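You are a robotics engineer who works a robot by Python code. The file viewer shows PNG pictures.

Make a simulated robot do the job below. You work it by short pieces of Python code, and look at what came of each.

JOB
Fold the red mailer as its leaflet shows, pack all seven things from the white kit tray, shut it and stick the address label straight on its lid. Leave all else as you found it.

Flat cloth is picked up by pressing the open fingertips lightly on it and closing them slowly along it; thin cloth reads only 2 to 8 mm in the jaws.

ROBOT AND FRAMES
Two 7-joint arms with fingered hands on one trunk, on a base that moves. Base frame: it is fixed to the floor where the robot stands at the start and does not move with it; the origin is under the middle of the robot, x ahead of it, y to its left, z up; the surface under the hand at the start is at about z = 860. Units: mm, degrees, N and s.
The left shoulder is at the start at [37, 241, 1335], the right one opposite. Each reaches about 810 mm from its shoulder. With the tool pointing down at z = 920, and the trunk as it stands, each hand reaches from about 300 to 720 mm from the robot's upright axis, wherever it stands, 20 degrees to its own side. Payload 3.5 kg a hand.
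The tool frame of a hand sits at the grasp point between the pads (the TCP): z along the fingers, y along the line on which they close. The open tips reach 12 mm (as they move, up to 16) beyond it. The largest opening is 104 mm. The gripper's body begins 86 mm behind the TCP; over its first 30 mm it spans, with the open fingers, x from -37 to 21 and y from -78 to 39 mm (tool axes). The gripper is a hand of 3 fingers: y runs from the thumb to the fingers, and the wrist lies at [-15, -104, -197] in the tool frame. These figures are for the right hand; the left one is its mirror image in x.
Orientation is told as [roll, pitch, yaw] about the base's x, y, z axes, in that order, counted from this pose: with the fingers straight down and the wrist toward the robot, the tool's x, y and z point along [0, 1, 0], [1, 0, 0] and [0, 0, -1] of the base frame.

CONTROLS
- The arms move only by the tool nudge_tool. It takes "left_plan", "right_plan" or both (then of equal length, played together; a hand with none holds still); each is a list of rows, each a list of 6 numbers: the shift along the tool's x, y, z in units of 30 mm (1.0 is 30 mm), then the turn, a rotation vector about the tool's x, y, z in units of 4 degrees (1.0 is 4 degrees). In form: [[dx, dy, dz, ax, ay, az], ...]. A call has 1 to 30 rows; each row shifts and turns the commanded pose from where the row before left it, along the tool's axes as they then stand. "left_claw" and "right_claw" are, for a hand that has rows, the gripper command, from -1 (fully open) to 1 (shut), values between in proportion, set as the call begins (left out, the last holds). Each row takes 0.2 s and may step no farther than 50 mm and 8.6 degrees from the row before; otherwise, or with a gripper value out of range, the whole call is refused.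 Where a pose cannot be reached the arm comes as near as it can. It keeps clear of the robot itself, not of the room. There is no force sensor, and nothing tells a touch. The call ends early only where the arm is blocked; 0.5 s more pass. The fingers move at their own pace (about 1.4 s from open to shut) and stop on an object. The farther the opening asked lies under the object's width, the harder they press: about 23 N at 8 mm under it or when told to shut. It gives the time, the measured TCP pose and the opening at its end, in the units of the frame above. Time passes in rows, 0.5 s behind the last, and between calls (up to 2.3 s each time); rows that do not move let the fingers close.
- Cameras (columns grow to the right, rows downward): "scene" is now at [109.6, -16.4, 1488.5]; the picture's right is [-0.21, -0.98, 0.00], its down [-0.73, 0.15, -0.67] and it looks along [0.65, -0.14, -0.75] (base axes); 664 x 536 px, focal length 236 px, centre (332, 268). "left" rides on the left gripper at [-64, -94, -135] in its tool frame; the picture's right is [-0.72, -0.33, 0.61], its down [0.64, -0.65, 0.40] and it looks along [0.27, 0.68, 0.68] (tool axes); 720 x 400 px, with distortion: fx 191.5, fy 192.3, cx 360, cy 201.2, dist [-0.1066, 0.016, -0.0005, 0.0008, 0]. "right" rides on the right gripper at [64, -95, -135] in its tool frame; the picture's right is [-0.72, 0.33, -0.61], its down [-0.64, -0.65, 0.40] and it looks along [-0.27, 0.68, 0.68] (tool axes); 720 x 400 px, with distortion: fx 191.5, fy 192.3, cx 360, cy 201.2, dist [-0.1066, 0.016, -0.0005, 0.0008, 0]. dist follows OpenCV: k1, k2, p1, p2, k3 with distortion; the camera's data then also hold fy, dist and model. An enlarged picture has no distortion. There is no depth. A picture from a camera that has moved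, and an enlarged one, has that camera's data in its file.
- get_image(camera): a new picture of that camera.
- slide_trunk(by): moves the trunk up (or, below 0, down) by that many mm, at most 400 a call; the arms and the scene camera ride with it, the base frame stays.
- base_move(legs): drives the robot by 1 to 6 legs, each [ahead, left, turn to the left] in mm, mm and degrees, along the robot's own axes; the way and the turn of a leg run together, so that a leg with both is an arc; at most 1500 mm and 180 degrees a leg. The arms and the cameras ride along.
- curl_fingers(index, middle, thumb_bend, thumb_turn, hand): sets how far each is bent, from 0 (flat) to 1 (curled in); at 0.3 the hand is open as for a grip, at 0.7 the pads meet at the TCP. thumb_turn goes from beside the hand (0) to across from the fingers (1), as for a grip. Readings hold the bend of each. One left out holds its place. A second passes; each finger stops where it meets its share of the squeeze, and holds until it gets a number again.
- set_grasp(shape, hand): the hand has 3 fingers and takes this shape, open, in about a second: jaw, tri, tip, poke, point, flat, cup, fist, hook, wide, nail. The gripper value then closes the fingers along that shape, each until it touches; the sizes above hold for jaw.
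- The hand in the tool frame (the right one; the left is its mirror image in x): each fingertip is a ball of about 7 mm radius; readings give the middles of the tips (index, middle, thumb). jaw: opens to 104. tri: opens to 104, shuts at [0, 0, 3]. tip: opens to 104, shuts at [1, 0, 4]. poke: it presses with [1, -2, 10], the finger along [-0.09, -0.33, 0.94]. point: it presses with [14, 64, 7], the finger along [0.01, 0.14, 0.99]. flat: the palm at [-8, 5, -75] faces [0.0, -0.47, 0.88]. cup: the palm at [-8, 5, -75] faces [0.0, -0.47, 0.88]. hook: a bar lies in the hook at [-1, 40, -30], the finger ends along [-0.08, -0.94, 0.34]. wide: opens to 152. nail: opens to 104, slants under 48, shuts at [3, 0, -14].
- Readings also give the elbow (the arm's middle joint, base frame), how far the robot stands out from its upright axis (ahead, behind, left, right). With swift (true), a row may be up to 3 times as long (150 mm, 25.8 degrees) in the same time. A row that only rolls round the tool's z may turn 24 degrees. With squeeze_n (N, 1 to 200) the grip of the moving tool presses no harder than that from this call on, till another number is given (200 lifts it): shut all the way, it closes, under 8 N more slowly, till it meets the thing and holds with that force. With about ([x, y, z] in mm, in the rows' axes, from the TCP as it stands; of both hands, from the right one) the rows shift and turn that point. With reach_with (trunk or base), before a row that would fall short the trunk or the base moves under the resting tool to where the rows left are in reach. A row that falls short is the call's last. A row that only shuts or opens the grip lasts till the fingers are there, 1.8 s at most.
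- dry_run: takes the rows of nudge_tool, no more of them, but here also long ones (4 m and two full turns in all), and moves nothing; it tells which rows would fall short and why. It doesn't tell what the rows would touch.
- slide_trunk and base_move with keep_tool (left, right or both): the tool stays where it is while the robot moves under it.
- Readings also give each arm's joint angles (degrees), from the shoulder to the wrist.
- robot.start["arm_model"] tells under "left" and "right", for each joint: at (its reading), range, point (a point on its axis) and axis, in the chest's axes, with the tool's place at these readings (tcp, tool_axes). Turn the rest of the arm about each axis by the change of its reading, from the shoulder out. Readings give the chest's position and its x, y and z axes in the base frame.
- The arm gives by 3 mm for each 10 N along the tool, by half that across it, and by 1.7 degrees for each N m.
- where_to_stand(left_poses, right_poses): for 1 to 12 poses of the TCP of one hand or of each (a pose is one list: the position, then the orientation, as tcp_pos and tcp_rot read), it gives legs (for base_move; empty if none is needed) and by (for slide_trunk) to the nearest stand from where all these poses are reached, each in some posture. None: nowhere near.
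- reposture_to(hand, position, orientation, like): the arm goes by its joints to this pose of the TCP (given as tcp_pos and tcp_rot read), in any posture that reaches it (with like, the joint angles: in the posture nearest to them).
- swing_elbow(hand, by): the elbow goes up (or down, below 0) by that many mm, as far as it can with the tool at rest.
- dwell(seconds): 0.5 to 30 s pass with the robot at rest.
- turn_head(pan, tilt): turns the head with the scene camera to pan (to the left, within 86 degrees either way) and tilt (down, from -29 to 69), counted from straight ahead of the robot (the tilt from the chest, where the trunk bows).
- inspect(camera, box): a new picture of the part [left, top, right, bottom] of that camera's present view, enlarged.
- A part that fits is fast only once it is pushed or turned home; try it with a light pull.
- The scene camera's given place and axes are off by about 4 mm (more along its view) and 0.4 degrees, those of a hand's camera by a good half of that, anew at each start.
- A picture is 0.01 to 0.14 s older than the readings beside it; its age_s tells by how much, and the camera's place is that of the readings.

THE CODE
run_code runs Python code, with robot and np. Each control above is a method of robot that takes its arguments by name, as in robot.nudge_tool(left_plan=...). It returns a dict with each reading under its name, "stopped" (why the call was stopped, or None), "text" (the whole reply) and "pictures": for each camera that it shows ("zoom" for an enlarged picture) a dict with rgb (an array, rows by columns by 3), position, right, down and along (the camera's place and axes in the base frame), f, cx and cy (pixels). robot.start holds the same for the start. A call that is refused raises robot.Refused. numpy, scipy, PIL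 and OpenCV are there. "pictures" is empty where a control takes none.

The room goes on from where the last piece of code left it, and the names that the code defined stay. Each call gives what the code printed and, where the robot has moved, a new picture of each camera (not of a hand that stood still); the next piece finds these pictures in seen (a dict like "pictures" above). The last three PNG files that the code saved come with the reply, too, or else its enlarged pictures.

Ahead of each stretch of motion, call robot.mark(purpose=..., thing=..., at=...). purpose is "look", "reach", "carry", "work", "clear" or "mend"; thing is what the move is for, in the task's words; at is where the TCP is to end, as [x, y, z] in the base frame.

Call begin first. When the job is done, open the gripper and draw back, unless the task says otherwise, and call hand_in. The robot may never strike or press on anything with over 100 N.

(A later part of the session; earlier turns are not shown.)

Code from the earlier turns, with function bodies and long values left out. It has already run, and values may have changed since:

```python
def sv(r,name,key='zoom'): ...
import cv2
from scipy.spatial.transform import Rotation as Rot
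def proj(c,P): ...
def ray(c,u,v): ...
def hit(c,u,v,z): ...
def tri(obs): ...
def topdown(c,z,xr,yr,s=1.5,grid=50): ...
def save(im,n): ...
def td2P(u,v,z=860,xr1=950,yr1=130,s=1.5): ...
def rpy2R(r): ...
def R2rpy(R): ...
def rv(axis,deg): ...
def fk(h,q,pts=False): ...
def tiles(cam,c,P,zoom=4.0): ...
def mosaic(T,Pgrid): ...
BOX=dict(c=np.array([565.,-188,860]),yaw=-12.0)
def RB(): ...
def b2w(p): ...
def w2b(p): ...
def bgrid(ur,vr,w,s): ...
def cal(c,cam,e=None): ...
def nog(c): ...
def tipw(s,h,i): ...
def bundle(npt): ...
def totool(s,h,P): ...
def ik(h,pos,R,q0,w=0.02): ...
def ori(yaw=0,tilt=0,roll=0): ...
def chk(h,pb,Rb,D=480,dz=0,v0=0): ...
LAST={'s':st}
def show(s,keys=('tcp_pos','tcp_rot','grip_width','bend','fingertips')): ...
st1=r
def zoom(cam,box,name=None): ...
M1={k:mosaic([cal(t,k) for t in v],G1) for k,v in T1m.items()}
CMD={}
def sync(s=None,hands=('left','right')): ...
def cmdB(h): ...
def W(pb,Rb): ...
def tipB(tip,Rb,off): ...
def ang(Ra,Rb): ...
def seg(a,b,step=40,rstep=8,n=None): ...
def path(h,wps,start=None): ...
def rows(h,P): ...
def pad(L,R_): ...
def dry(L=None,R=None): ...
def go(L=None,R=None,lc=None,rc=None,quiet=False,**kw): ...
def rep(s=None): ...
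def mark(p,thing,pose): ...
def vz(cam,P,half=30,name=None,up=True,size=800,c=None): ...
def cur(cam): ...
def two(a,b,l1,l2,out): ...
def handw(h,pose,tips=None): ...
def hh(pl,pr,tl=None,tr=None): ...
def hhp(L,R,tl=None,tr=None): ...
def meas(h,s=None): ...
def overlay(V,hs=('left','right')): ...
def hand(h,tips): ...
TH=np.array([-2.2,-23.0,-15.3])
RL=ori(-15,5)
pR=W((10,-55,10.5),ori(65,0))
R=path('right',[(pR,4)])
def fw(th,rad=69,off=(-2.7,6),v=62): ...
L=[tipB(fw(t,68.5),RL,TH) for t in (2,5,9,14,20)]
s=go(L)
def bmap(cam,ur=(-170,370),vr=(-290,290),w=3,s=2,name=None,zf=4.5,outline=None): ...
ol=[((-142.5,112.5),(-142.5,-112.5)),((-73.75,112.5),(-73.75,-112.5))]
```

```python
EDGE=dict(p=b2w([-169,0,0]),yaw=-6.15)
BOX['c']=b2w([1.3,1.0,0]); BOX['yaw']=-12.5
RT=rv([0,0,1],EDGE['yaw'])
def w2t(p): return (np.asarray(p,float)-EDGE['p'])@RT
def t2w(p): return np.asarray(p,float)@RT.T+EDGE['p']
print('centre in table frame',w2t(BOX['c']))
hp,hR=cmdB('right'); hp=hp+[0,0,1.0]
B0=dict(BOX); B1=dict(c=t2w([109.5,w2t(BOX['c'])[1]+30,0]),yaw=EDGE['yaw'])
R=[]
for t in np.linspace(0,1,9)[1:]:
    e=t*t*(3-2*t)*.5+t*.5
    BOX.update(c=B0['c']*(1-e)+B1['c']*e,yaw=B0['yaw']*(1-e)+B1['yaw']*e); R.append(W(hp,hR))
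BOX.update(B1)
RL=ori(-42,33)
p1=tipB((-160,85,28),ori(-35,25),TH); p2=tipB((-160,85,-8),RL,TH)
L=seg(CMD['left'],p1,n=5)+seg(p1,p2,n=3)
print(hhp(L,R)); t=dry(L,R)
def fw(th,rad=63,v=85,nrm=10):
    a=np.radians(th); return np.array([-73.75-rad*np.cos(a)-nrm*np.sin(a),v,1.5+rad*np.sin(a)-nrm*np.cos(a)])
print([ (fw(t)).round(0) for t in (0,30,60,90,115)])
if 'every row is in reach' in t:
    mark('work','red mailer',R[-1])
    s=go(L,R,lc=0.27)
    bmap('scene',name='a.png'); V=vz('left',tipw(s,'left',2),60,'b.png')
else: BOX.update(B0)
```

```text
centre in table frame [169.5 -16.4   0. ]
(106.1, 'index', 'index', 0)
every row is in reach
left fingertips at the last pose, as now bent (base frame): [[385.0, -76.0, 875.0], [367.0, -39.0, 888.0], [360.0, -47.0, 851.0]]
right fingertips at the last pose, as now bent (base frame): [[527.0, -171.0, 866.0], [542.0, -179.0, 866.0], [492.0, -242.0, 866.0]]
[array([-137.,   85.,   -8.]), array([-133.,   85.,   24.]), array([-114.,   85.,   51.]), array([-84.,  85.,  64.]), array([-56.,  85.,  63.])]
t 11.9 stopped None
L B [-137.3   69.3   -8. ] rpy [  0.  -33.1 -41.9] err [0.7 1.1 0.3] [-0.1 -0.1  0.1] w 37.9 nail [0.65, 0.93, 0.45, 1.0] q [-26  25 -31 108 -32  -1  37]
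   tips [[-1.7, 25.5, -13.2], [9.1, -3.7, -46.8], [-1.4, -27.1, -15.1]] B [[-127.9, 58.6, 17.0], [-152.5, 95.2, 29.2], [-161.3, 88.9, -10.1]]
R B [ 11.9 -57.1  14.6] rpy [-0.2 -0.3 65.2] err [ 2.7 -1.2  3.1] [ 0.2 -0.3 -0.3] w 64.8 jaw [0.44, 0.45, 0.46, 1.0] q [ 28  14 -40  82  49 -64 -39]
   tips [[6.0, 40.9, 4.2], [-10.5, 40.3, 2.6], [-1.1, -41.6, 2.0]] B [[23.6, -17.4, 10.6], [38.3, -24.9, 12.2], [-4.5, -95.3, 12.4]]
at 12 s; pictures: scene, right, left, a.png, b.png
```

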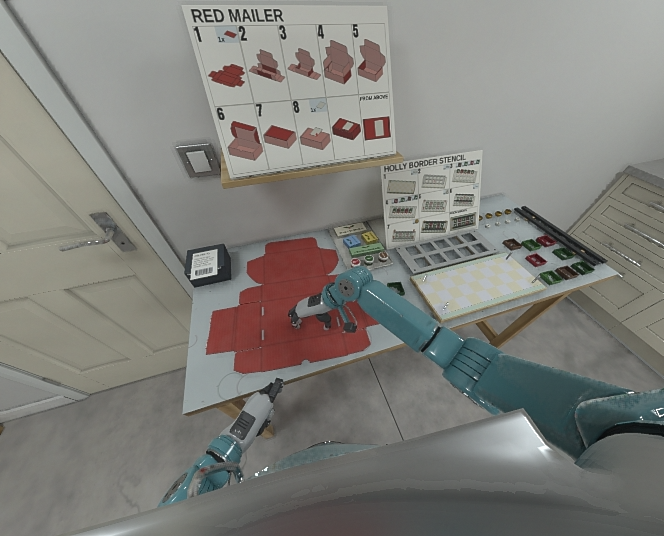

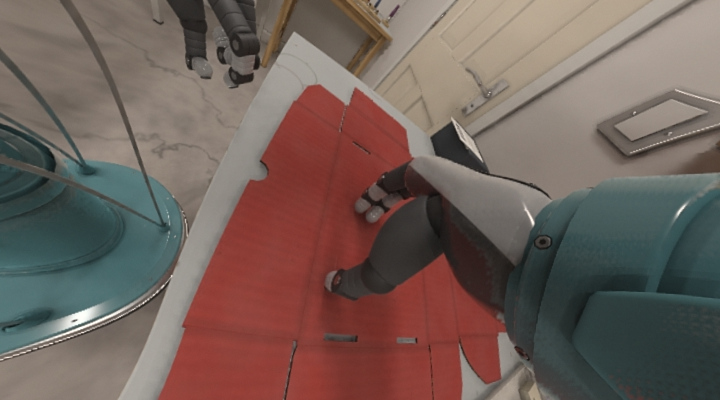

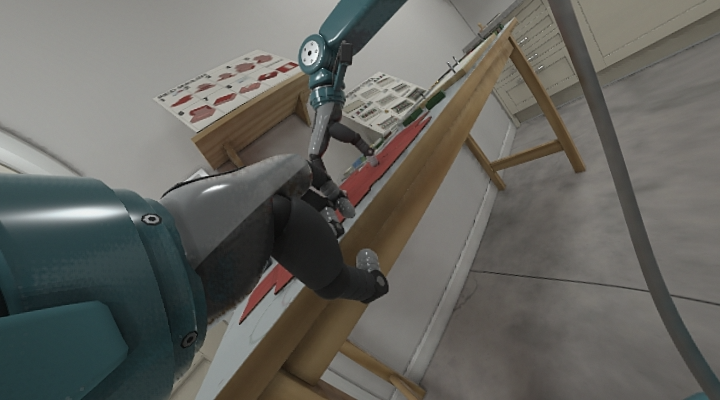

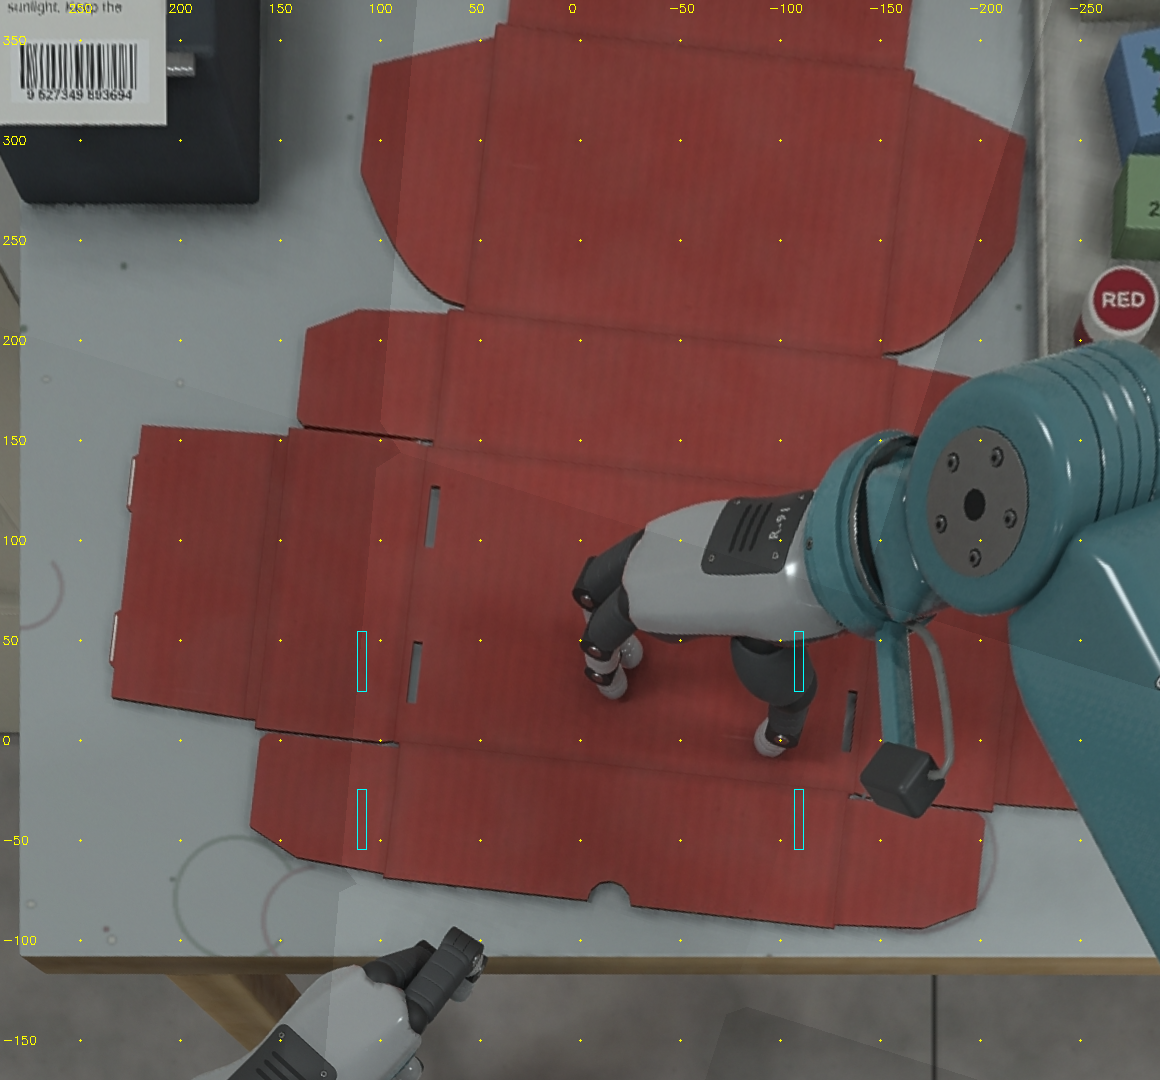

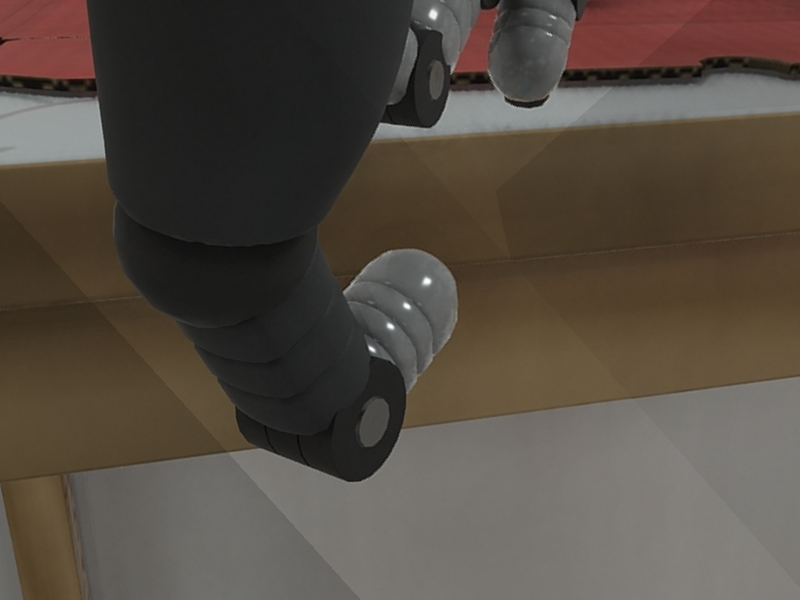

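```python
BOX.update(B0)
s=LAST['s']
V=vz('left',tipw(s,'right',2),25,'a.png'); V=vz('left',tipw(s,'right',0),25,'b.png'); V=vz('right',tipw(s,'right',2),25,'c.png'); print(w2b(cur('left')['position']))
```

```text
[-370.7  113.4   52.8]
at 12 s; pictures: a.png, b.png, c.png
```

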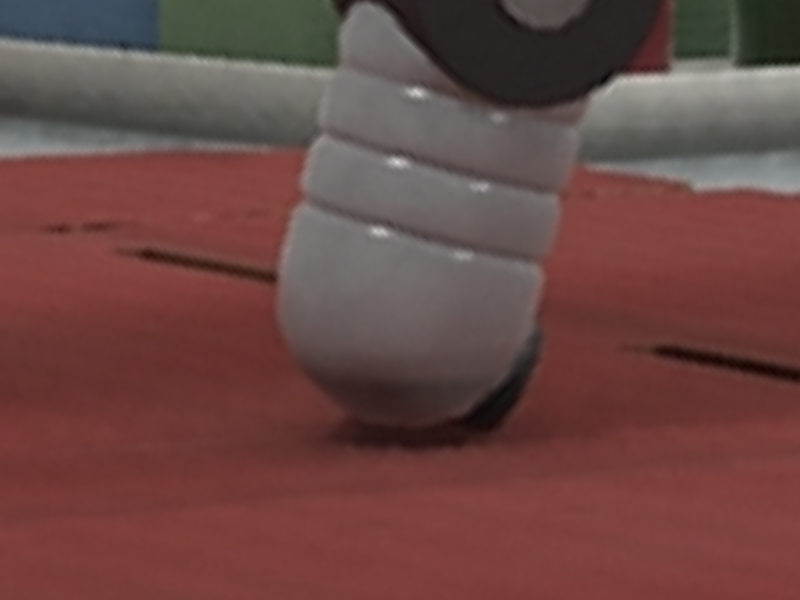

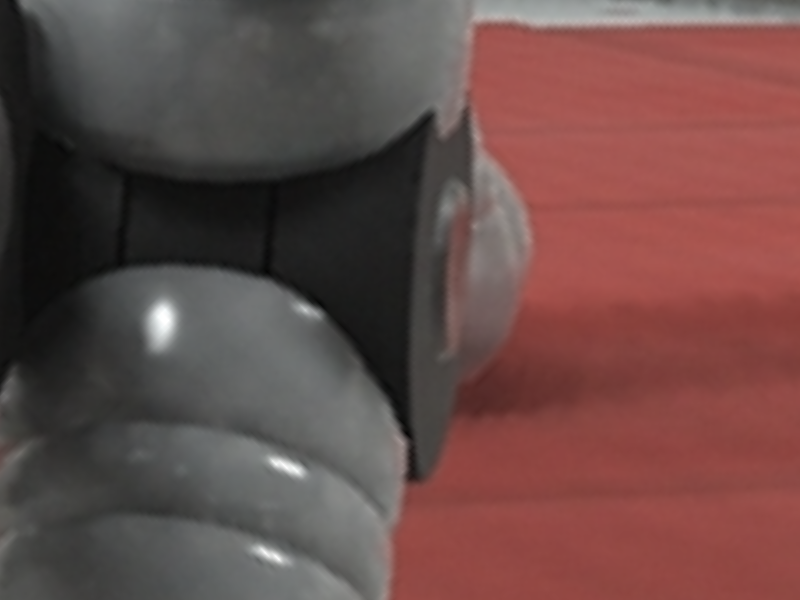

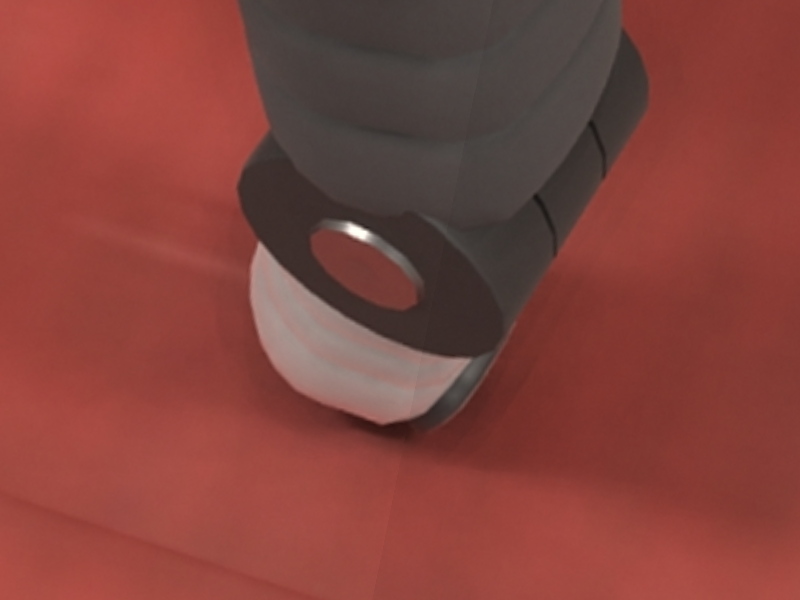

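```python
hR=ori(65,0)
a=cmdB('right')
R=path('right',[(W(a[0]+[15,-5,14],a[1]),20),(W((15,-48,24),hR),25),(W((15,-48,10),hR),7)])
mark('mend','red mailer',R[-1])
s=go(None,R,rc=-1)
V=vz('left',tipw(s,'right',2),25,'b.png'); V=vz('right',tipw(s,'right',0),25,'c.png')
R=[]
for t in np.linspace(0,1,9)[1:]:
    e=t*t*(3-2*t)*.5+t*.5
    BOX.update(c=B0['c']*(1-e)+B1['c']*e,yaw=B0['yaw']*(1-e)+B1['yaw']*e); R.append(W((15,-48,10),hR))
BOX.update(B1)
mark('work','red mailer',R[-1])
s=go(None,R); bmap('scene',name='a.png');
```

```text
t 13.6 stopped None
L B [-207.5   76.7   -7.9] rpy [ -0.  -33.2 -35.6] err [0.1 1.1 0.4] [-0.1 -0.2  0. ] w 37.9 nail [0.65, 0.93, 0.45, 1.0] q [-26  25 -31 108 -32  -1  37]
   tips [[-1.7, 25.5, -13.2], [9.1, -3.7, -46.8], [-1.4, -27.1, -15.1]] B [[-197.1, 67.1, 17.1], [-225.6, 100.9, 29.2], [-233.5, 93.6, -10.1]]
R B [ 17.3 -48.9  13.7] rpy [-0.4 -1.  65.3] err [ 2.3 -0.9  3.7] [ 0.7 -0.8  0.3] w 97.0 jaw [0.3, 0.31, 0.35, 0.97] q [ 35  11 -37  68  51 -60 -42]
   tips [[6.7, 57.9, 1.9], [-9.9, 57.8, 3.7], [-0.6, -58.7, 2.1]] B [[35.4, 6.5, 12.8], [50.5, -0.5, 11.1], [-6.7, -102.4, 10.6]]
t 20.4 stopped None
L B [-137.2   69.4   -8. ] rpy [ -0.1 -33.2 -42. ] err [0.8 1.2 0.3] [-0.2 -0.1 -0. ] w 37.9 nail [0.65, 0.93, 0.45, 1.0] q [-26  25 -31 108 -32  -1  37]
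   tips [[-1.7, 25.5, -13.2], [9.1, -3.7, -46.8], [-1.4, -27.1, -15.1]] B [[-127.8, 58.7, 17.0], [-152.4, 95.4, 29.1], [-161.1, 89.0, -10.2]]
R B [ 18.6 -49.1  12.9] rpy [-0.7 -1.  64.8] err [ 3.6 -1.1  2.9] [ 0.6 -1.1 -0.3] w 97.4 jaw [0.3, 0.3, 0.35, 0.97] q [ 29  12 -40  81  48 -62 -39]
   tips [[6.7, 57.9, 1.9], [-10.5, 59.1, 3.9], [0.0, -59.0, 0.7]] B [[37.3, 6.1, 11.9], [53.4, -0.1, 10.2], [-6.5, -102.5, 11.2]]
at 26 s; pictures: scene, right, b.png, c.png, a.png
```

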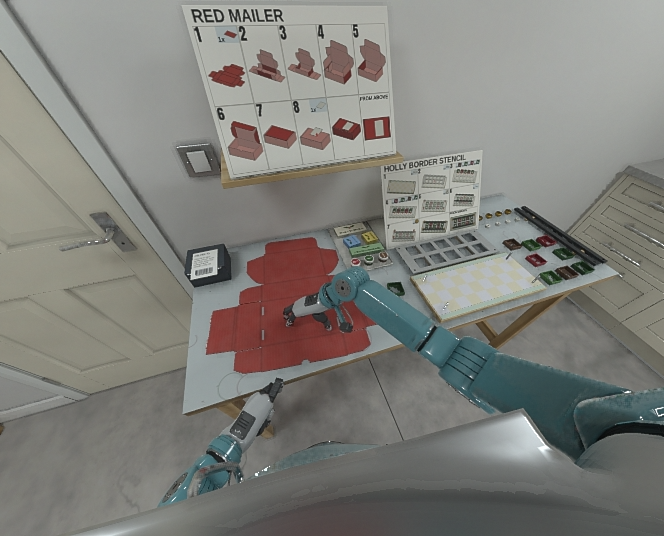

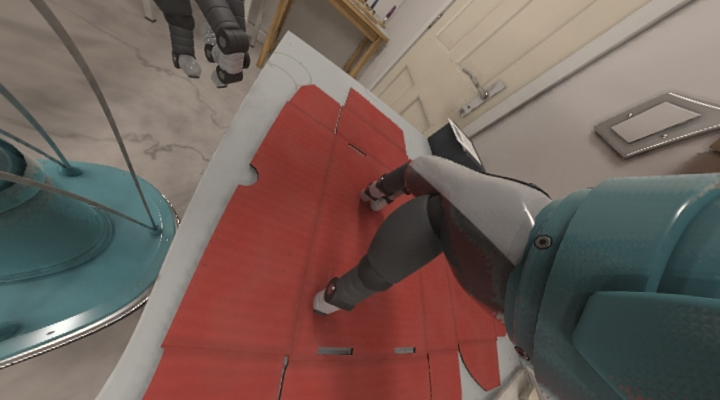

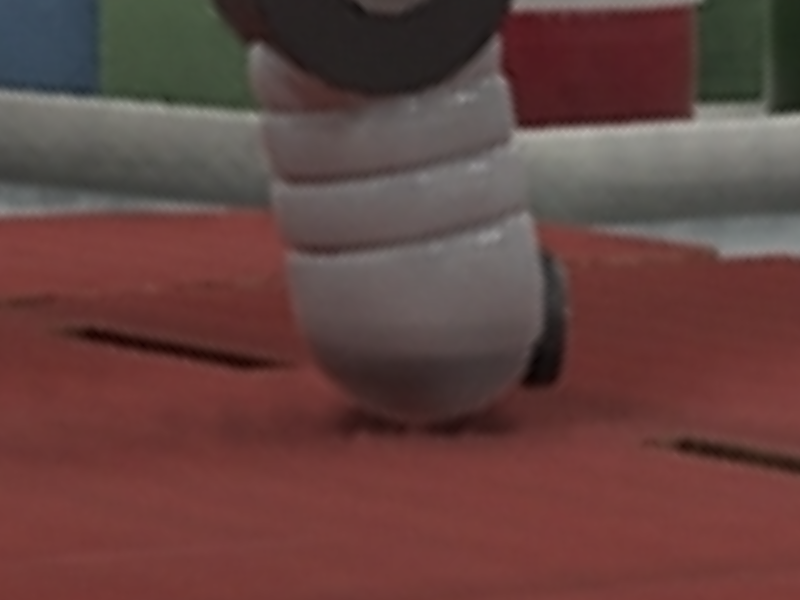

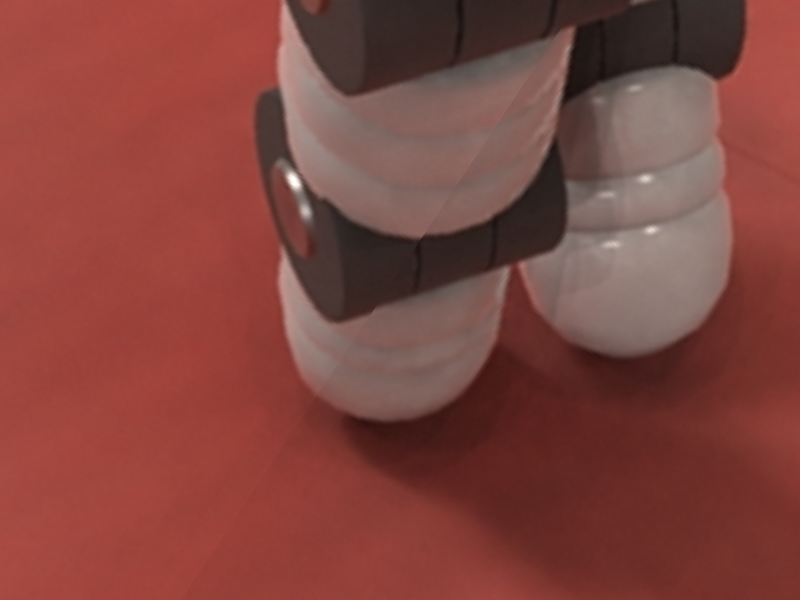

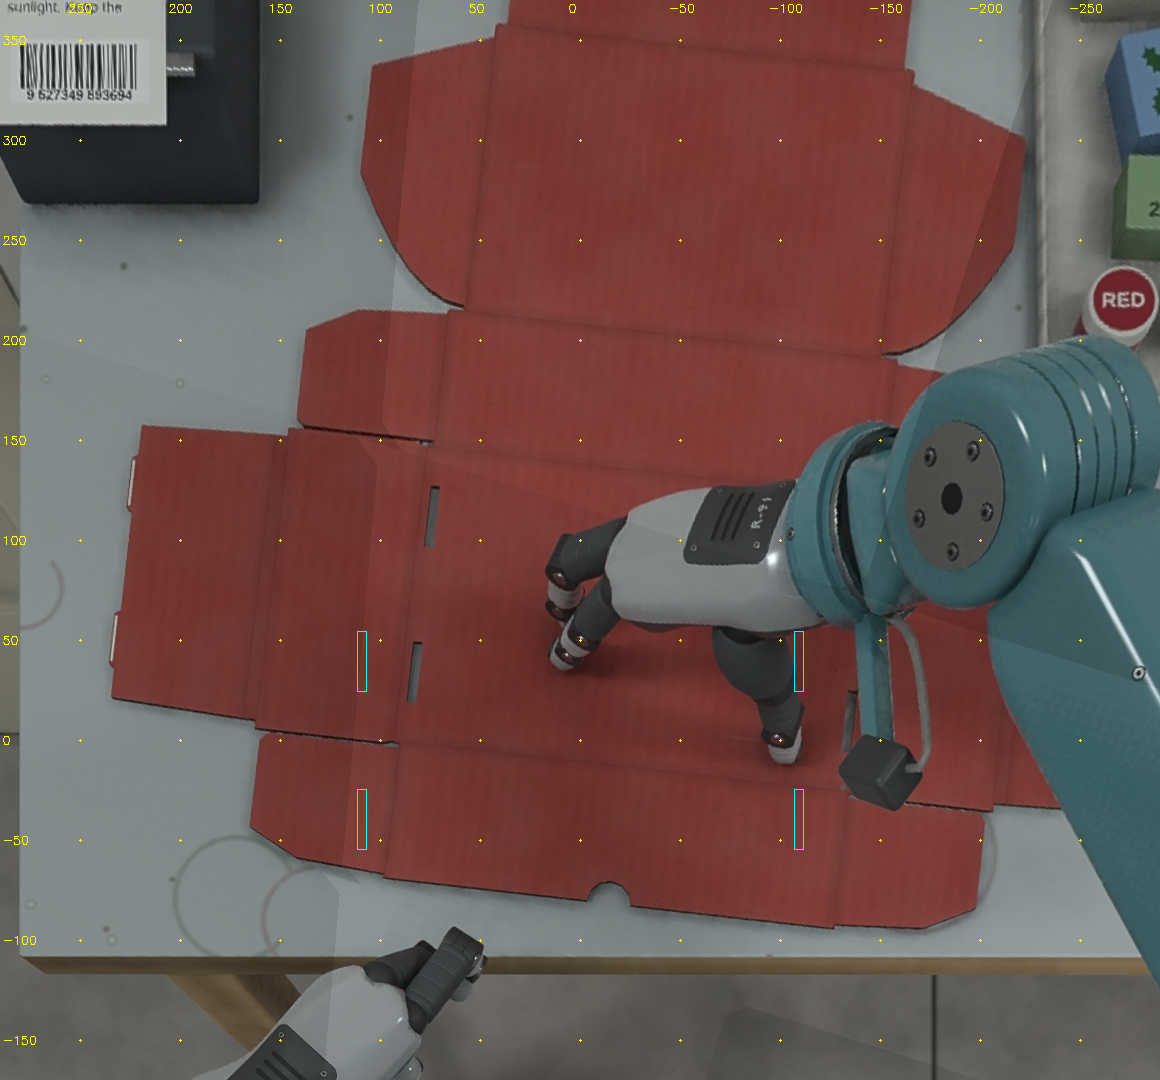

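```python
BOX.update(c=np.array([563.83,-187.24,860.]),yaw=-12.0)
im=bmap('scene',w=2.5)
old=M1['scene']
def shift(old,new,u,v,hw=30,s=2,ur=370,vr=290):
    r0,c0=int((ur-u)*s),int((vr-v)*s)
    f=lambda I:(I[...,0].astype(np.float32)-I[...,1])
    g=lambda I:cv2.GaussianBlur(cv2.cvtColor(I,cv2.COLOR_RGB2GRAY).astype(np.float32),(0,0),1)
    T=g(old)[r0-hw:r0+hw,c0-hw:c0+hw]; A=g(new)[r0-hw-14:r0+hw+14,c0-hw-14:c0+hw+14]
    m=cv2.matchTemplate(A,T,cv2.TM_CCOEFF_NORMED); _,mx,_,l=cv2.minMaxLoc(m); return -(l[1]-14)/s,-(l[0]-14)/s,round(mx,2)
for nm,u,v in [('wing L',260,164),('ear L',125,182),('side L front',-69,258),('ear front L',-125,182),('ear front R',-125,-182),('flap R',335,-92),('dispenser',190,212),('tray',130,-190),('stain',-155,200)]:
    try: print(nm,shift(old,im,u,v,hw=14))
    except Exception as e: print(nm,e)
print(LAST['s']['chest position'],st1['chest position'],LAST['s']['robot x, y, heading'])
save((old*.5+im*.5).astype(np.uint8),'a.png')
```

```text
wing L (3.5, -2.5, 1.0)
ear L (3.5, -1.0, 1.0)
side L front (4.5, 1.0, 1.0)
ear front L (4.5, 2.5, 0.95)
ear front R (0.0, 1.0, 0.99)
flap R (1.0, -3.0, 1.0)
dispenser (-0.5, 0.0, 0.99)
tray (4.5, -6.0, 0.38)
stain (-3.5, 7.0, 0.51)
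[109.1, -86.1, 1335.4] [108.5, -84.6, 1335.9] [96.8, -87.0, -11.6]
at 32 s; pictures: a.png
```

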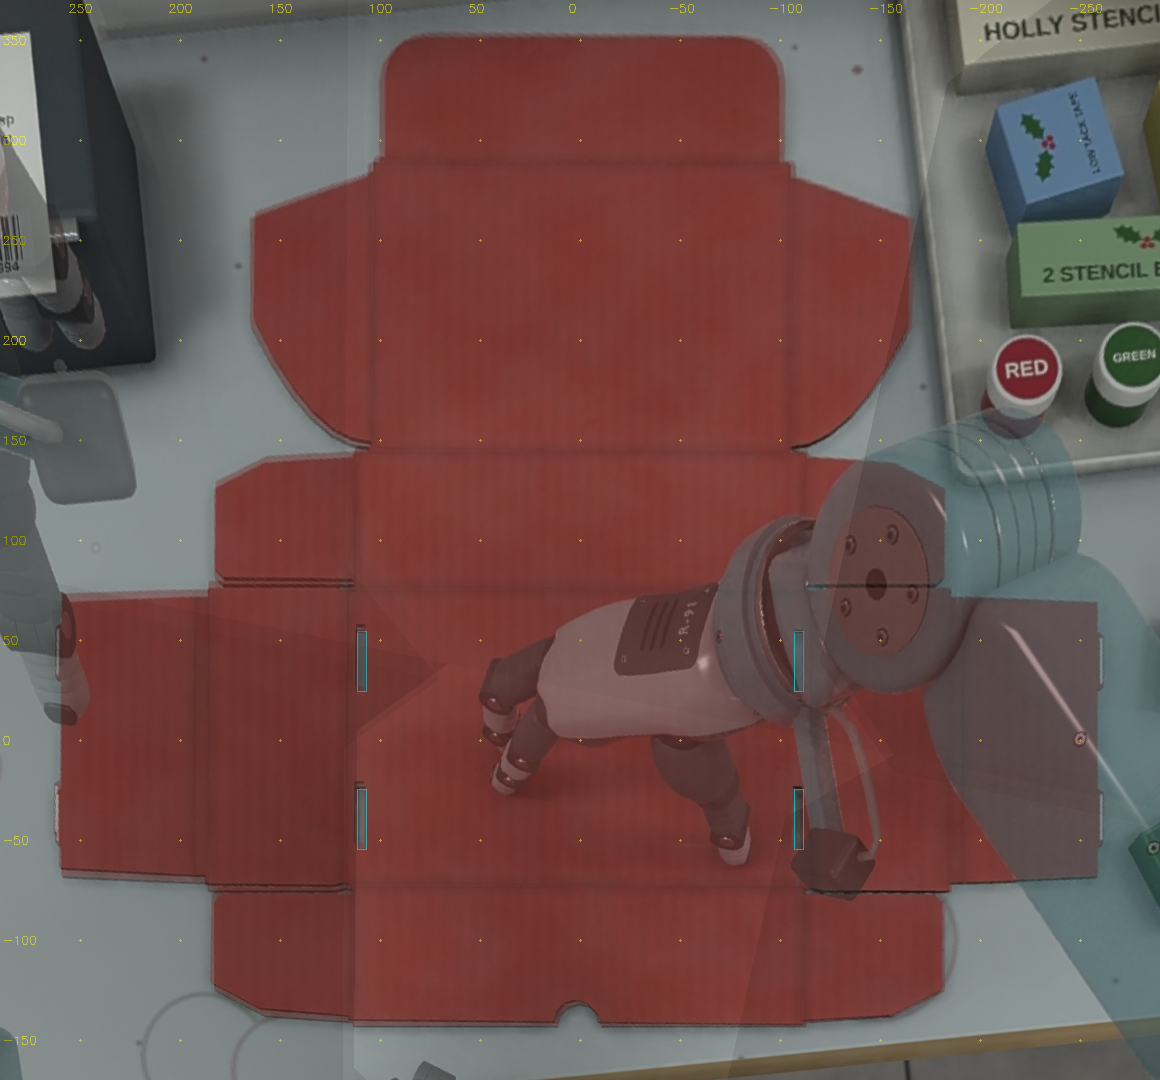

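```python
BOX['c']=b2w([2.2,0.8,0]); BOX['yaw']=-12.68; B0=dict(BOX)
IXR=np.array([6.6,57.6,2.5]); IXL=np.array([-7.0,58.3,2.7])
RLh=ori(-12,-6); RRh=ori(12,-6)
hl=lambda u,w: tipB((u,208,w),RLh,IXL); hr=lambda u,w: tipB((u,-200,w),RRh,IXR)
a=cmdB('left'); b=cmdB('right')
m1=W(a[0]+[0,15,45],ori(-33,24))
L=seg(CMD['left'],m1,n=2)+seg(m1,hl(84,45),n=7)
m2=W(b[0]+[3,-8,20],ori(58,0))
R=seg(CMD['right'],m2,n=1)+seg(m2,hr(84,40),n=8)
B2=dict(c=t2w([52,w2t(B0['c'])[1]+30,0]),yaw=EDGE['yaw'])
def dragpath(Ba,Bb,fl,fr,n):
    L_=[];R_=[]
    for t in np.linspace(0,1,n+1)[1:]:
        e=t*t*(3-2*t)*.5+t*.5
        BOX.update(c=Ba['c']*(1-e)+Bb['c']*e,yaw=Ba['yaw']*(1-e)+Bb['yaw']*e)
        if fl: L_.append(fl())
        if fr: R_.append(fr())
    return L_ or None,R_ or None
Ld,Rd=dragpath(B0,B2,lambda:hl(76,6.8),lambda:hr(76,7.3),12)
# later poses, to test reach at the end of the draw
def flip(th,v=60,rad=190,swing=-45,tilt=60,extra=0):
    Q=rv([0,1,0],th); hp=np.array([73.75,0,1.5])
    return W(hp+Q@np.array([-rad,v,0]),rv([0,1,0],th*0.7)@ori(swing,tilt))
later=[flip(0,rad=240),flip(0),flip(20),flip(40),flip(65)]
laterR=[W((120,-40,30),ori(45,0))]*5
BOX.update(B0)
print(hhp(L,R)); t=dry(L+[hl(84,7)]+Ld[::3]+later,R+[hr(84,7)]+Rd[::3]+laterR)
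print(np.array(LAST['s']['robot x, y, heading'][:2])-B2['c'][:2], w2t([96.8,-87,860]), w2t(B2['c']))
```

```text
(149.6, 'index', 'cam', 0)
every row is in reach
left fingertips at the last pose, as now bent (base frame): [[472.0, -87.0, 1054.0], [454.0, -46.0, 1064.0], [429.0, -62.0, 1036.0]]
right fingertips at the last pose, as now bent (base frame): [[609.0, -157.0, 886.0], [620.0, -169.0, 885.0], [521.0, -235.0, 888.0]]
[-354.9   57.4] [-307.    32.4    0. ] [52.  13.3  0. ]
at 34 s; pictures: scene
```

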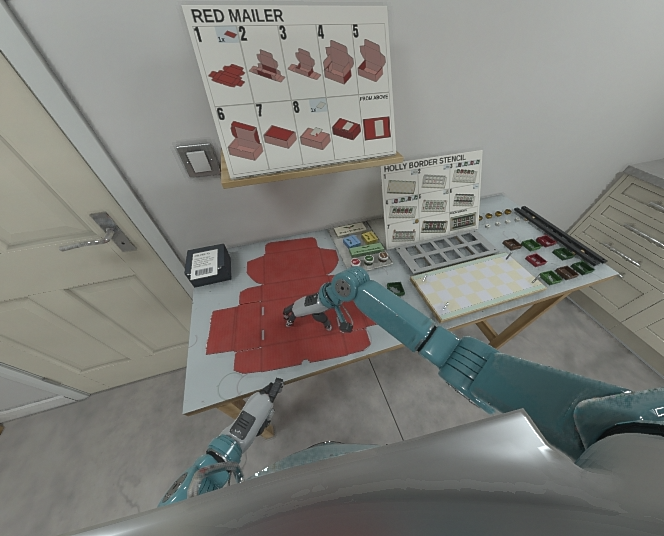

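```python
mark('reach','red mailer',hl(84,7))
s=go(L,R,lc=-1,quiet=True)
LAST['s']=robot.set_grasp(shape='jaw',hand='left')
L=path('left',[(hl(84,18),28),(hl(83,6.8),6),(hl(76,6.8),7)]); R=path('right',[(hr(84,18),28),(hr(83,7.3),6),(hr(76,7.3),7)])
mark('work','red mailer',Ld[-1])
s=go(L+Ld,R+Rd)
BOX.update(B2); rep()
bmap('scene',name='a.png');
```

```text
Traceback (most recent call last):
  File "code31", line 2, in <module>
    s=go(L,R,lc=-1,quiet=True)
  File "code17", line 54, in go
    s=robot.nudge_tool(**a); LAST['s']=s
Refused: row 1 steps farther than a row can; nothing moved
at 35 s; pictures: scene
```

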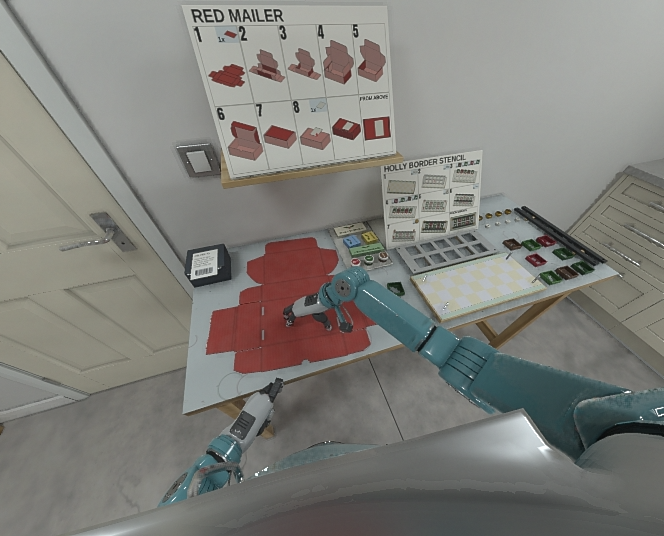

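```python
def lerp(a,b,t): return (a[0]+(b[0]-a[0])*t,a[1]@Rot.from_rotvec(Rot.from_matrix(a[1].T@b[1]).as_rotvec()*t).as_matrix())
def dense(wps,cut=20):
    "polyline through the poses with corners rounded by up to cut mm"
    out=[wps[0]]
    for i in range(1,len(wps)-1):
        a,b,c=wps[i-1],wps[i],wps[i+1]
        ta=min(.45,cut/max(np.linalg.norm(b[0]-a[0]),1e-6)); tc=min(.45,cut/max(np.linalg.norm(b[0]-c[0]),1e-6))
        p,q=lerp(b,a,ta),lerp(b,c,tc)
        for t in np.linspace(0,1,6): out.append(lerp(lerp(p,b,t),lerp(b,q,t),t))
    out.append(wps[-1]); return out
def cost(D,step,rstep): return np.r_[0,np.cumsum([max(np.linalg.norm(b[0]-a[0])/step,ang(a[1],b[1])/rstep)+1e-9 for a,b in zip(D,D[1:])])]
def sample(D,c,n):
    out=[]
    for x in np.arange(1,n+1)/n*c[-1]:
        i=min(max(np.searchsorted(c,x)-1,0),len(D)-2); out.append(lerp(D[i],D[i+1],min(1,(x-c[i])/(c[i+1]-c[i]))))
    return out
def flow(L=None,R=None,step=38,rstep=8,cut=20,l0=None,r0=None,nmin=1):
    Ds=[dense([s0 or CMD[h]]+P,cut) if P else None for h,P,s0 in (('left',L,l0),('right',R,r0))]
    cs=[cost(D,step,rstep) if D else None for D in Ds]
    n=max(nmin,int(np.ceil(max(c[-1] for c in cs if c is not None)-1e-3)))
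    return [sample(D,c,n) if D else None for D,c in zip(Ds,cs)]
L,R=flow([m1,hl(84,45)],[W(b[0]+[3,-8,22],b[1]),hr(84,40)],cut=12)
print(len(L),hhp(L,R))
mark('reach','red mailer',hl(84,7))
s=go(L,R,lc=-1,quiet=True)
LAST['s']=robot.set_grasp(shape='jaw',hand='left')
L=path('left',[(hl(84,18),28),(hl(83,6.8),6),(hl(76,6.8),7)]); R=path('right',[(hr(84,18),28),(hr(83,7.3),6),(hr(76,7.3),7)])
mark('work','red mailer',Ld[-1])
s=go(L+Ld,R+Rd,quiet=True)
BOX.update(B2); rep()
bmap('scene',name='a.png');
```

```text
9 (151.5, 'index', 'index', 0)
t 43.6 stopped None
L B [ 22.7 227.2  16.8] rpy [ -0.2   5.4 -12.4] err [1.7 0.4 1.2] [-0.3 -0.5 -0.3] w 102.2 jaw [0.3, 0.3, 0.3, 0.97] q [  8  49 -41 117  17 -62  46]
   tips [[-5.6, 58.7, 3.3], [11.1, 58.8, 3.4], [0.4, -59.6, 1.3]] B [[78.3, 209.3, 8.0], [82.0, 225.6, 7.8], [-35.3, 240.4, 21.1]]
R B [  25.5 -219.6   17.7] rpy [-0.1  5.3 12. ] err [ 3.9 -1.3  1.9] [ 0.  -0.7 -0. ] w 94.3 jaw [0.35, 0.31, 0.35, 0.97] q [  6  26 -22 108  20 -69  11]
   tips [[6.0, 54.1, 4.7], [-11.5, 58.0, 3.3], [0.4, -59.3, 2.2]] B [[76.6, -202.7, 8.0], [84.1, -219.0, 9.1], [-32.5, -231.5, 21.0]]
at 50 s; pictures: scene, right, left, a.png
```

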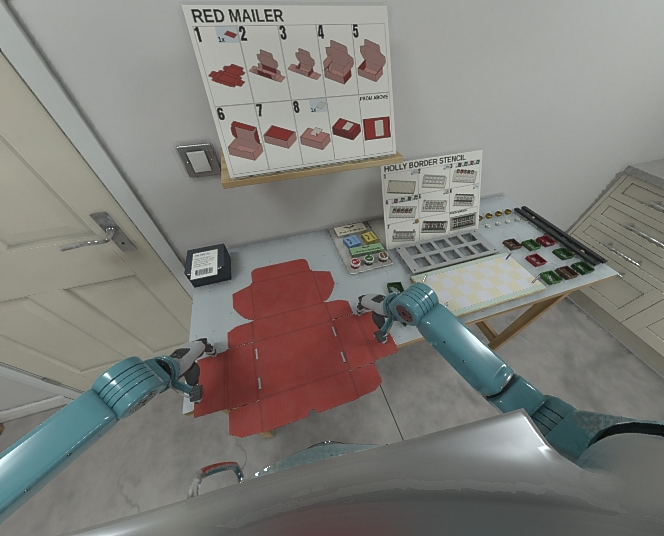

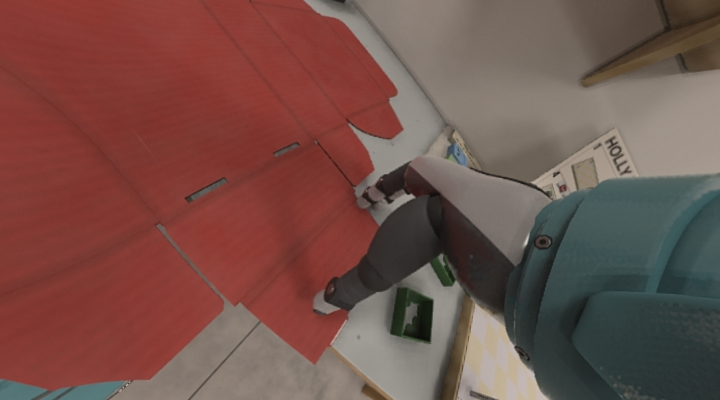

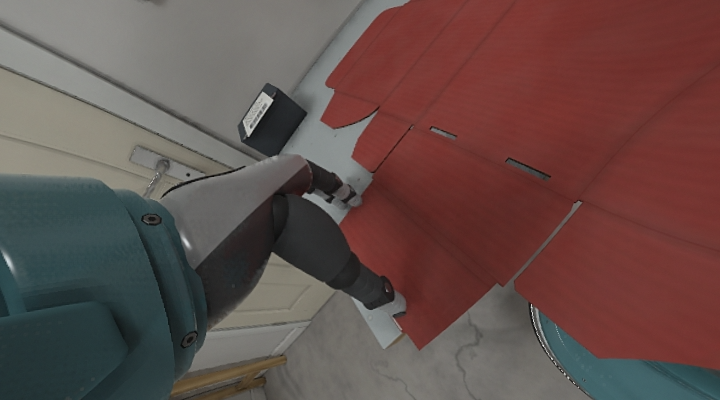

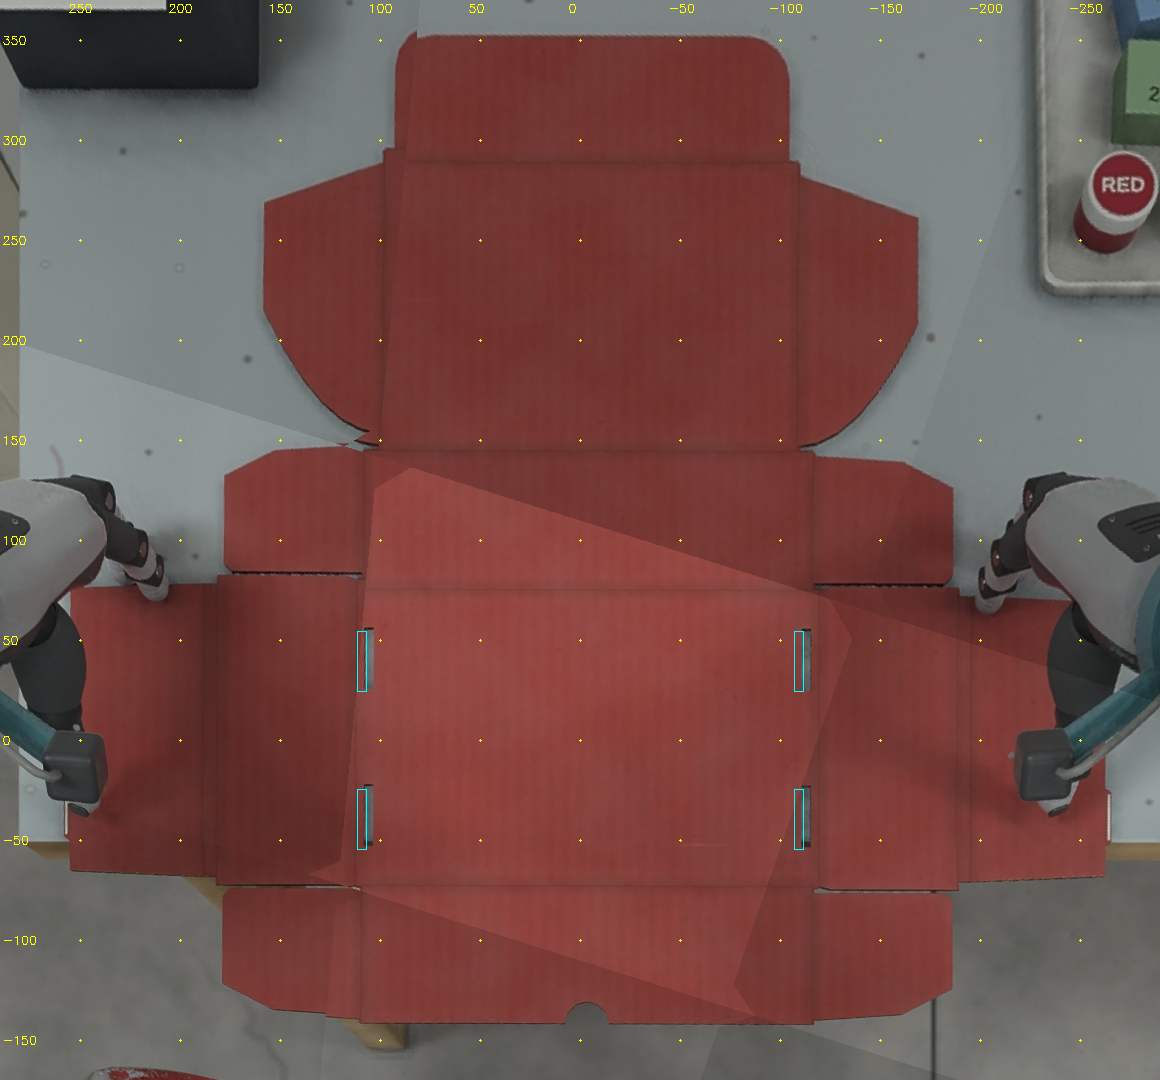

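```python
BOX['c']=b2w([1.3,-3.5,0])
ANG=dict(F=0,B=0,H=0,T=0,WL=0,WR=0,EFL=0,EFR=0,EBL=0,EBR=0,SL=0,SR=0,PL=0,PR=0,IL=0,IR=0,flip=0)
def panels(**kw):
    A=dict(ANG); A.update(kw); out={}
    # a frame: origin, e1 (along the panel away from its hinge), e2 (along hinge), n (inner face)
    def child(o,d,ax,n,a):
        a=np.radians(a); return (o,d*np.cos(a)+n*np.sin(a),ax,n*np.cos(a)-d*np.sin(a))
    def put(nm,f,poly): out[nm]=(f,np.array(poly,float))
    rect=lambda l,hw:[(0,-hw),(l,-hw),(l,hw),(0,hw)]
    Q=rv([0,1,0],A['flip']); hp=np.array([73.75,0,1.5]); U,V_,N=Q.T; O=hp-73.75*U
    put('floor',(O-73.75*U,U,V_,N),rect(147.5,115.5))
    f=child(O-73.75*U,-U,V_,N,A['F']); put('front',f,rect(68.7,112.7))
    b=child(O+73.75*U,U,V_,N,A['B']); put('back',b,rect(69,112.7))
    ear=[(0,2.5),(66.5,3),(69.5,6),(69.5,52),(44,64.5),(0,67.2)]
    l=child(b[0]+69*b[1],b[1],b[2],b[3],A['H']); put('lid',l,rect(144,104.6))
    put('tuck',child(l[0]+144*l[1],l[1],l[2],l[3],A['T']),[(0,-99.3),(43,-99.3),(57,-93),(62.5,-79),(62.5,79),(57,93),(43,99.3),(0,99.3)])
    for S_,sg in (('L',1),('R',-1)):
        put('earF'+S_,child(f[0]+sg*112.7*V_,sg*V_,f[1],f[3],A['EF'+S_]),ear)
        put('earB'+S_,child(b[0]+sg*112.7*V_,sg*V_,b[1],b[3],A['EB'+S_]),ear)
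        put('wing'+S_,child(l[0]+sg*104.6*V_,sg*V_,l[1],l[3],A['W'+S_]),[(0,3),(10,5),(20,11),(30,20),(45,39),(59.5,62),(59.5,117.5),(0,138)])
        o=child(O+sg*115.5*V_,sg*V_,U,N,A['S'+S_]); put('outer'+S_,o,rect(69.5,75.3))
        p=child(o[0]+69.5*o[1],o[1],U,o[3],A['P'+S_]); put('spine'+S_,p,rect(6.7,71))
        put('inner'+S_,child(p[0]+6.7*p[1],p[1],U,p[3],A['I'+S_]),[(0,-70.7),(66.5,-68.5),(66.5,68.5),(0,70.7)])
    return out
def corners(pn): (o,d,ax,n),poly=pn; return o+poly[:,:1]*d+poly[:,1:]*ax
def pdist(pn,P):
    (o,d,ax,n),poly=pn; X=np.stack([(P-o)@d,(P-o)@ax],1); h=(P-o)@n
    a=poly; b=np.roll(poly,-1,0); e=b-a
    t=np.clip(((X[:,None]-a)*e).sum(2)/(e*e).sum(1),0,1); de=np.linalg.norm(X[:,None]-(a+t[...,None]*e),axis=2).min(1)
    cr=e[:,0]*(X[:,None,1]-a[:,1])-e[:,1]*(X[:,None,0]-a[:,0]); ins=(cr>=0).all(1)|(cr<=0).all(1)
    return np.hypot(np.where(ins,0,de),np.maximum(abs(h)-1.5,0))
def jawtips(h,op):
    y=op/2+7.5; m=1 if h=='right' else -1; z=4-2*(op/104)**2
    return [[6*m,y,z+.5],[-11*m,y,z+.5],[0,-y,z-.7]]
def clear(h,pose,tips=None,lim=12,elbow=None,**kw):
    nm,P,r=handw(h,pose,tips)
    if elbow is not None:
        E=np.array([P[0]*(1-t)+np.array(elbow)*t for t in np.linspace(.15,1,7)]); P=np.r_[P,E]; r=np.r_[r,[40]*7]; nm=nm+['forearm']*7
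    Pb=w2b(P); res={}
    for k,pn in panels(**kw).items():
        d=pdist(pn,Pb)-r
        for i in np.where(d<lim)[0]:
            key=k+':'+nm[i]; res[key]=min(res.get(key,99),round(float(d[i]),1))
    on=(w2t(P)[:,0]>-r); d=np.where(on,np.hypot(np.minimum(w2t(P)[:,0],0),np.maximum(Pb[:,2],0))-r,99)
    if d.min()<lim: res['table:'+nm[d.argmin()]]=round(float(d.min()),1)
    return res
def drawbox(V,col=(0,255,255),only=None,im=None,**kw):
    im=V['rgb'].copy() if im is None else im
    for k,pn in panels(**kw).items():
        if only and not any(k.startswith(o) for o in only): continue
        C=b2w(corners(pn)); C2=np.roll(C,-1,0)
        for a,b in zip(C,C2):
            uv=proj(V,np.linspace(a,b,8))
            if (uv[:,0]>-5000).all(): cv2.polylines(im,[np.round(uv*8).astype(np.int32)],False,col,1,cv2.LINE_AA,3)
    return im
def flip(th,v=55,rad=196,swing=-45,tilt=60,nrm=0):
    Q=rv([0,1,0],th); hp=np.array([73.75,0,1.5])
    return W(hp+Q@np.array([-rad,v,nrm]),rv([0,1,0],th*0.7)@ori(swing,tilt))
tl=jawtips('left',24); tr=jawtips('right',30)
pR=W((114,-45,13.5),ori(78,0))
for th in (0,20,40,55,62,68): print(th,clear('left',flip(th,nrm=2),tl,flip=th,B=-th*0+th),clear('right',pR,tr,flip=th,B=th,lim=20),hh(flip(th),pR,tl,tr))
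print(panels(flip=30,B=30)['back'][0])
dry([flip(0,rad=236),flip(0),flip(30),flip(62)],[W((114,-45,40),ori(78,0)),pR,pR,pR]);
```

```text
0 {'front:indextip': 7.9, 'front:middletip': 7.9, 'front:thumb': 0.2, 'front:thumbtip': 3.7} {'back:index': 9.2, 'back:indextip': -1.1, 'back:middle': 9.2, 'back:middletip': -1.1, 'back:thumb': 17.6, 'back:thumbtip': -1.2, 'lid:middle': 12.0, 'lid:middletip': 7.4, 'table:thumbtip': 1.8} (212.6, 'middletip', 'index')
20 {'front:indextip': 8.4, 'front:middletip': 9.6, 'front:thumb': 1.7, 'front:thumbtip': 5.7} {'back:index': 9.2, 'back:indextip': -1.1, 'back:middle': 9.2, 'back:middletip': -1.1, 'back:thumb': 17.6, 'back:thumbtip': -1.2, 'lid:middle': 12.0, 'lid:middletip': 7.4, 'table:thumbtip': 1.8} (191.4, 'index', 'cam')
40 {'front:indextip': 8.7, 'front:middletip': 11.2, 'front:thumb': 3.4, 'front:thumbtip': 7.0} {'back:index': 9.2, 'back:indextip': -1.1, 'back:middle': 9.2, 'back:middletip': -1.1, 'back:thumb': 17.6, 'back:thumbtip': -1.2, 'lid:middle': 12.0, 'lid:middletip': 7.4, 'table:thumbtip': 1.8} (162.5, 'middle', 'palm')
55 {'front:indextip': 8.8, 'front:thumb': 4.8, 'front:thumbtip': 7.0} {'back:index': 9.2, 'back:indextip': -1.1, 'back:middle': 9.2, 'back:middletip': -1.1, 'back:thumb': 17.6, 'back:thumbtip': -1.2, 'lid:middle': 12.0, 'lid:middletip': 7.4, 'table:thumbtip': 1.8} (138.5, 'middle', 'palm')
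62 {'front:indextip': 8.8, 'front:thumb': 5.2, 'front:thumbtip': 7.0} {'floor:cam': 11.8, 'front:cam': 11.9, 'back:index': 9.2, 'back:indextip': -1.1, 'back:middle': 9.2, 'back:middletip': -1.1, 'back:thumb': 17.6, 'back:thumbtip': -1.2, 'lid:middle': 12.0, 'lid:middletip': 7.4, 'earFR:cam': 7.3, 'outerR:cam': 8.2, 'table:thumbtip': 1.8} (128.0, 'middletip', 'palm')
68 {'front:indextip': 8.8, 'front:thumb': 5.7, 'front:thumbtip': 6.9} {'floor:cam': 0.1, 'front:cam': -0.8, 'front:bracket': 20.0, 'back:index': 9.2, 'back:indextip': -1.1, 'back:middle': 9.2, 'back:middletip': -1.1, 'back:thumb': 17.6, 'back:thumbtip': -1.2, 'lid:middle': 12.0, 'lid:middletip': 7.4, 'earFR:cam': -9.2, 'earFR:bracket': 13.0, 'outerR:cam': -6.1, 'outerR:bracket': 16.5, 'table:thumbtip': 1.8} (119.1, 'middletip', 'palm')
(array([73.8,  0. ,  1.5]), array([1., 0., 0.]), array([0., 1., 0.]), array([0., 0., 1.]))
every row is in reach
left fingertips at the last pose, as now bent (base frame): [[477.0, -119.0, 1052.0], [495.0, -112.0, 1048.0], [392.0, -65.0, 1009.0]]
right fingertips at the last pose, as now bent (base frame): [[572.0, -158.0, 867.0], [590.0, -153.0, 869.0], [543.0, -262.0, 870.0]]
at 52 s; pictures: scene
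```

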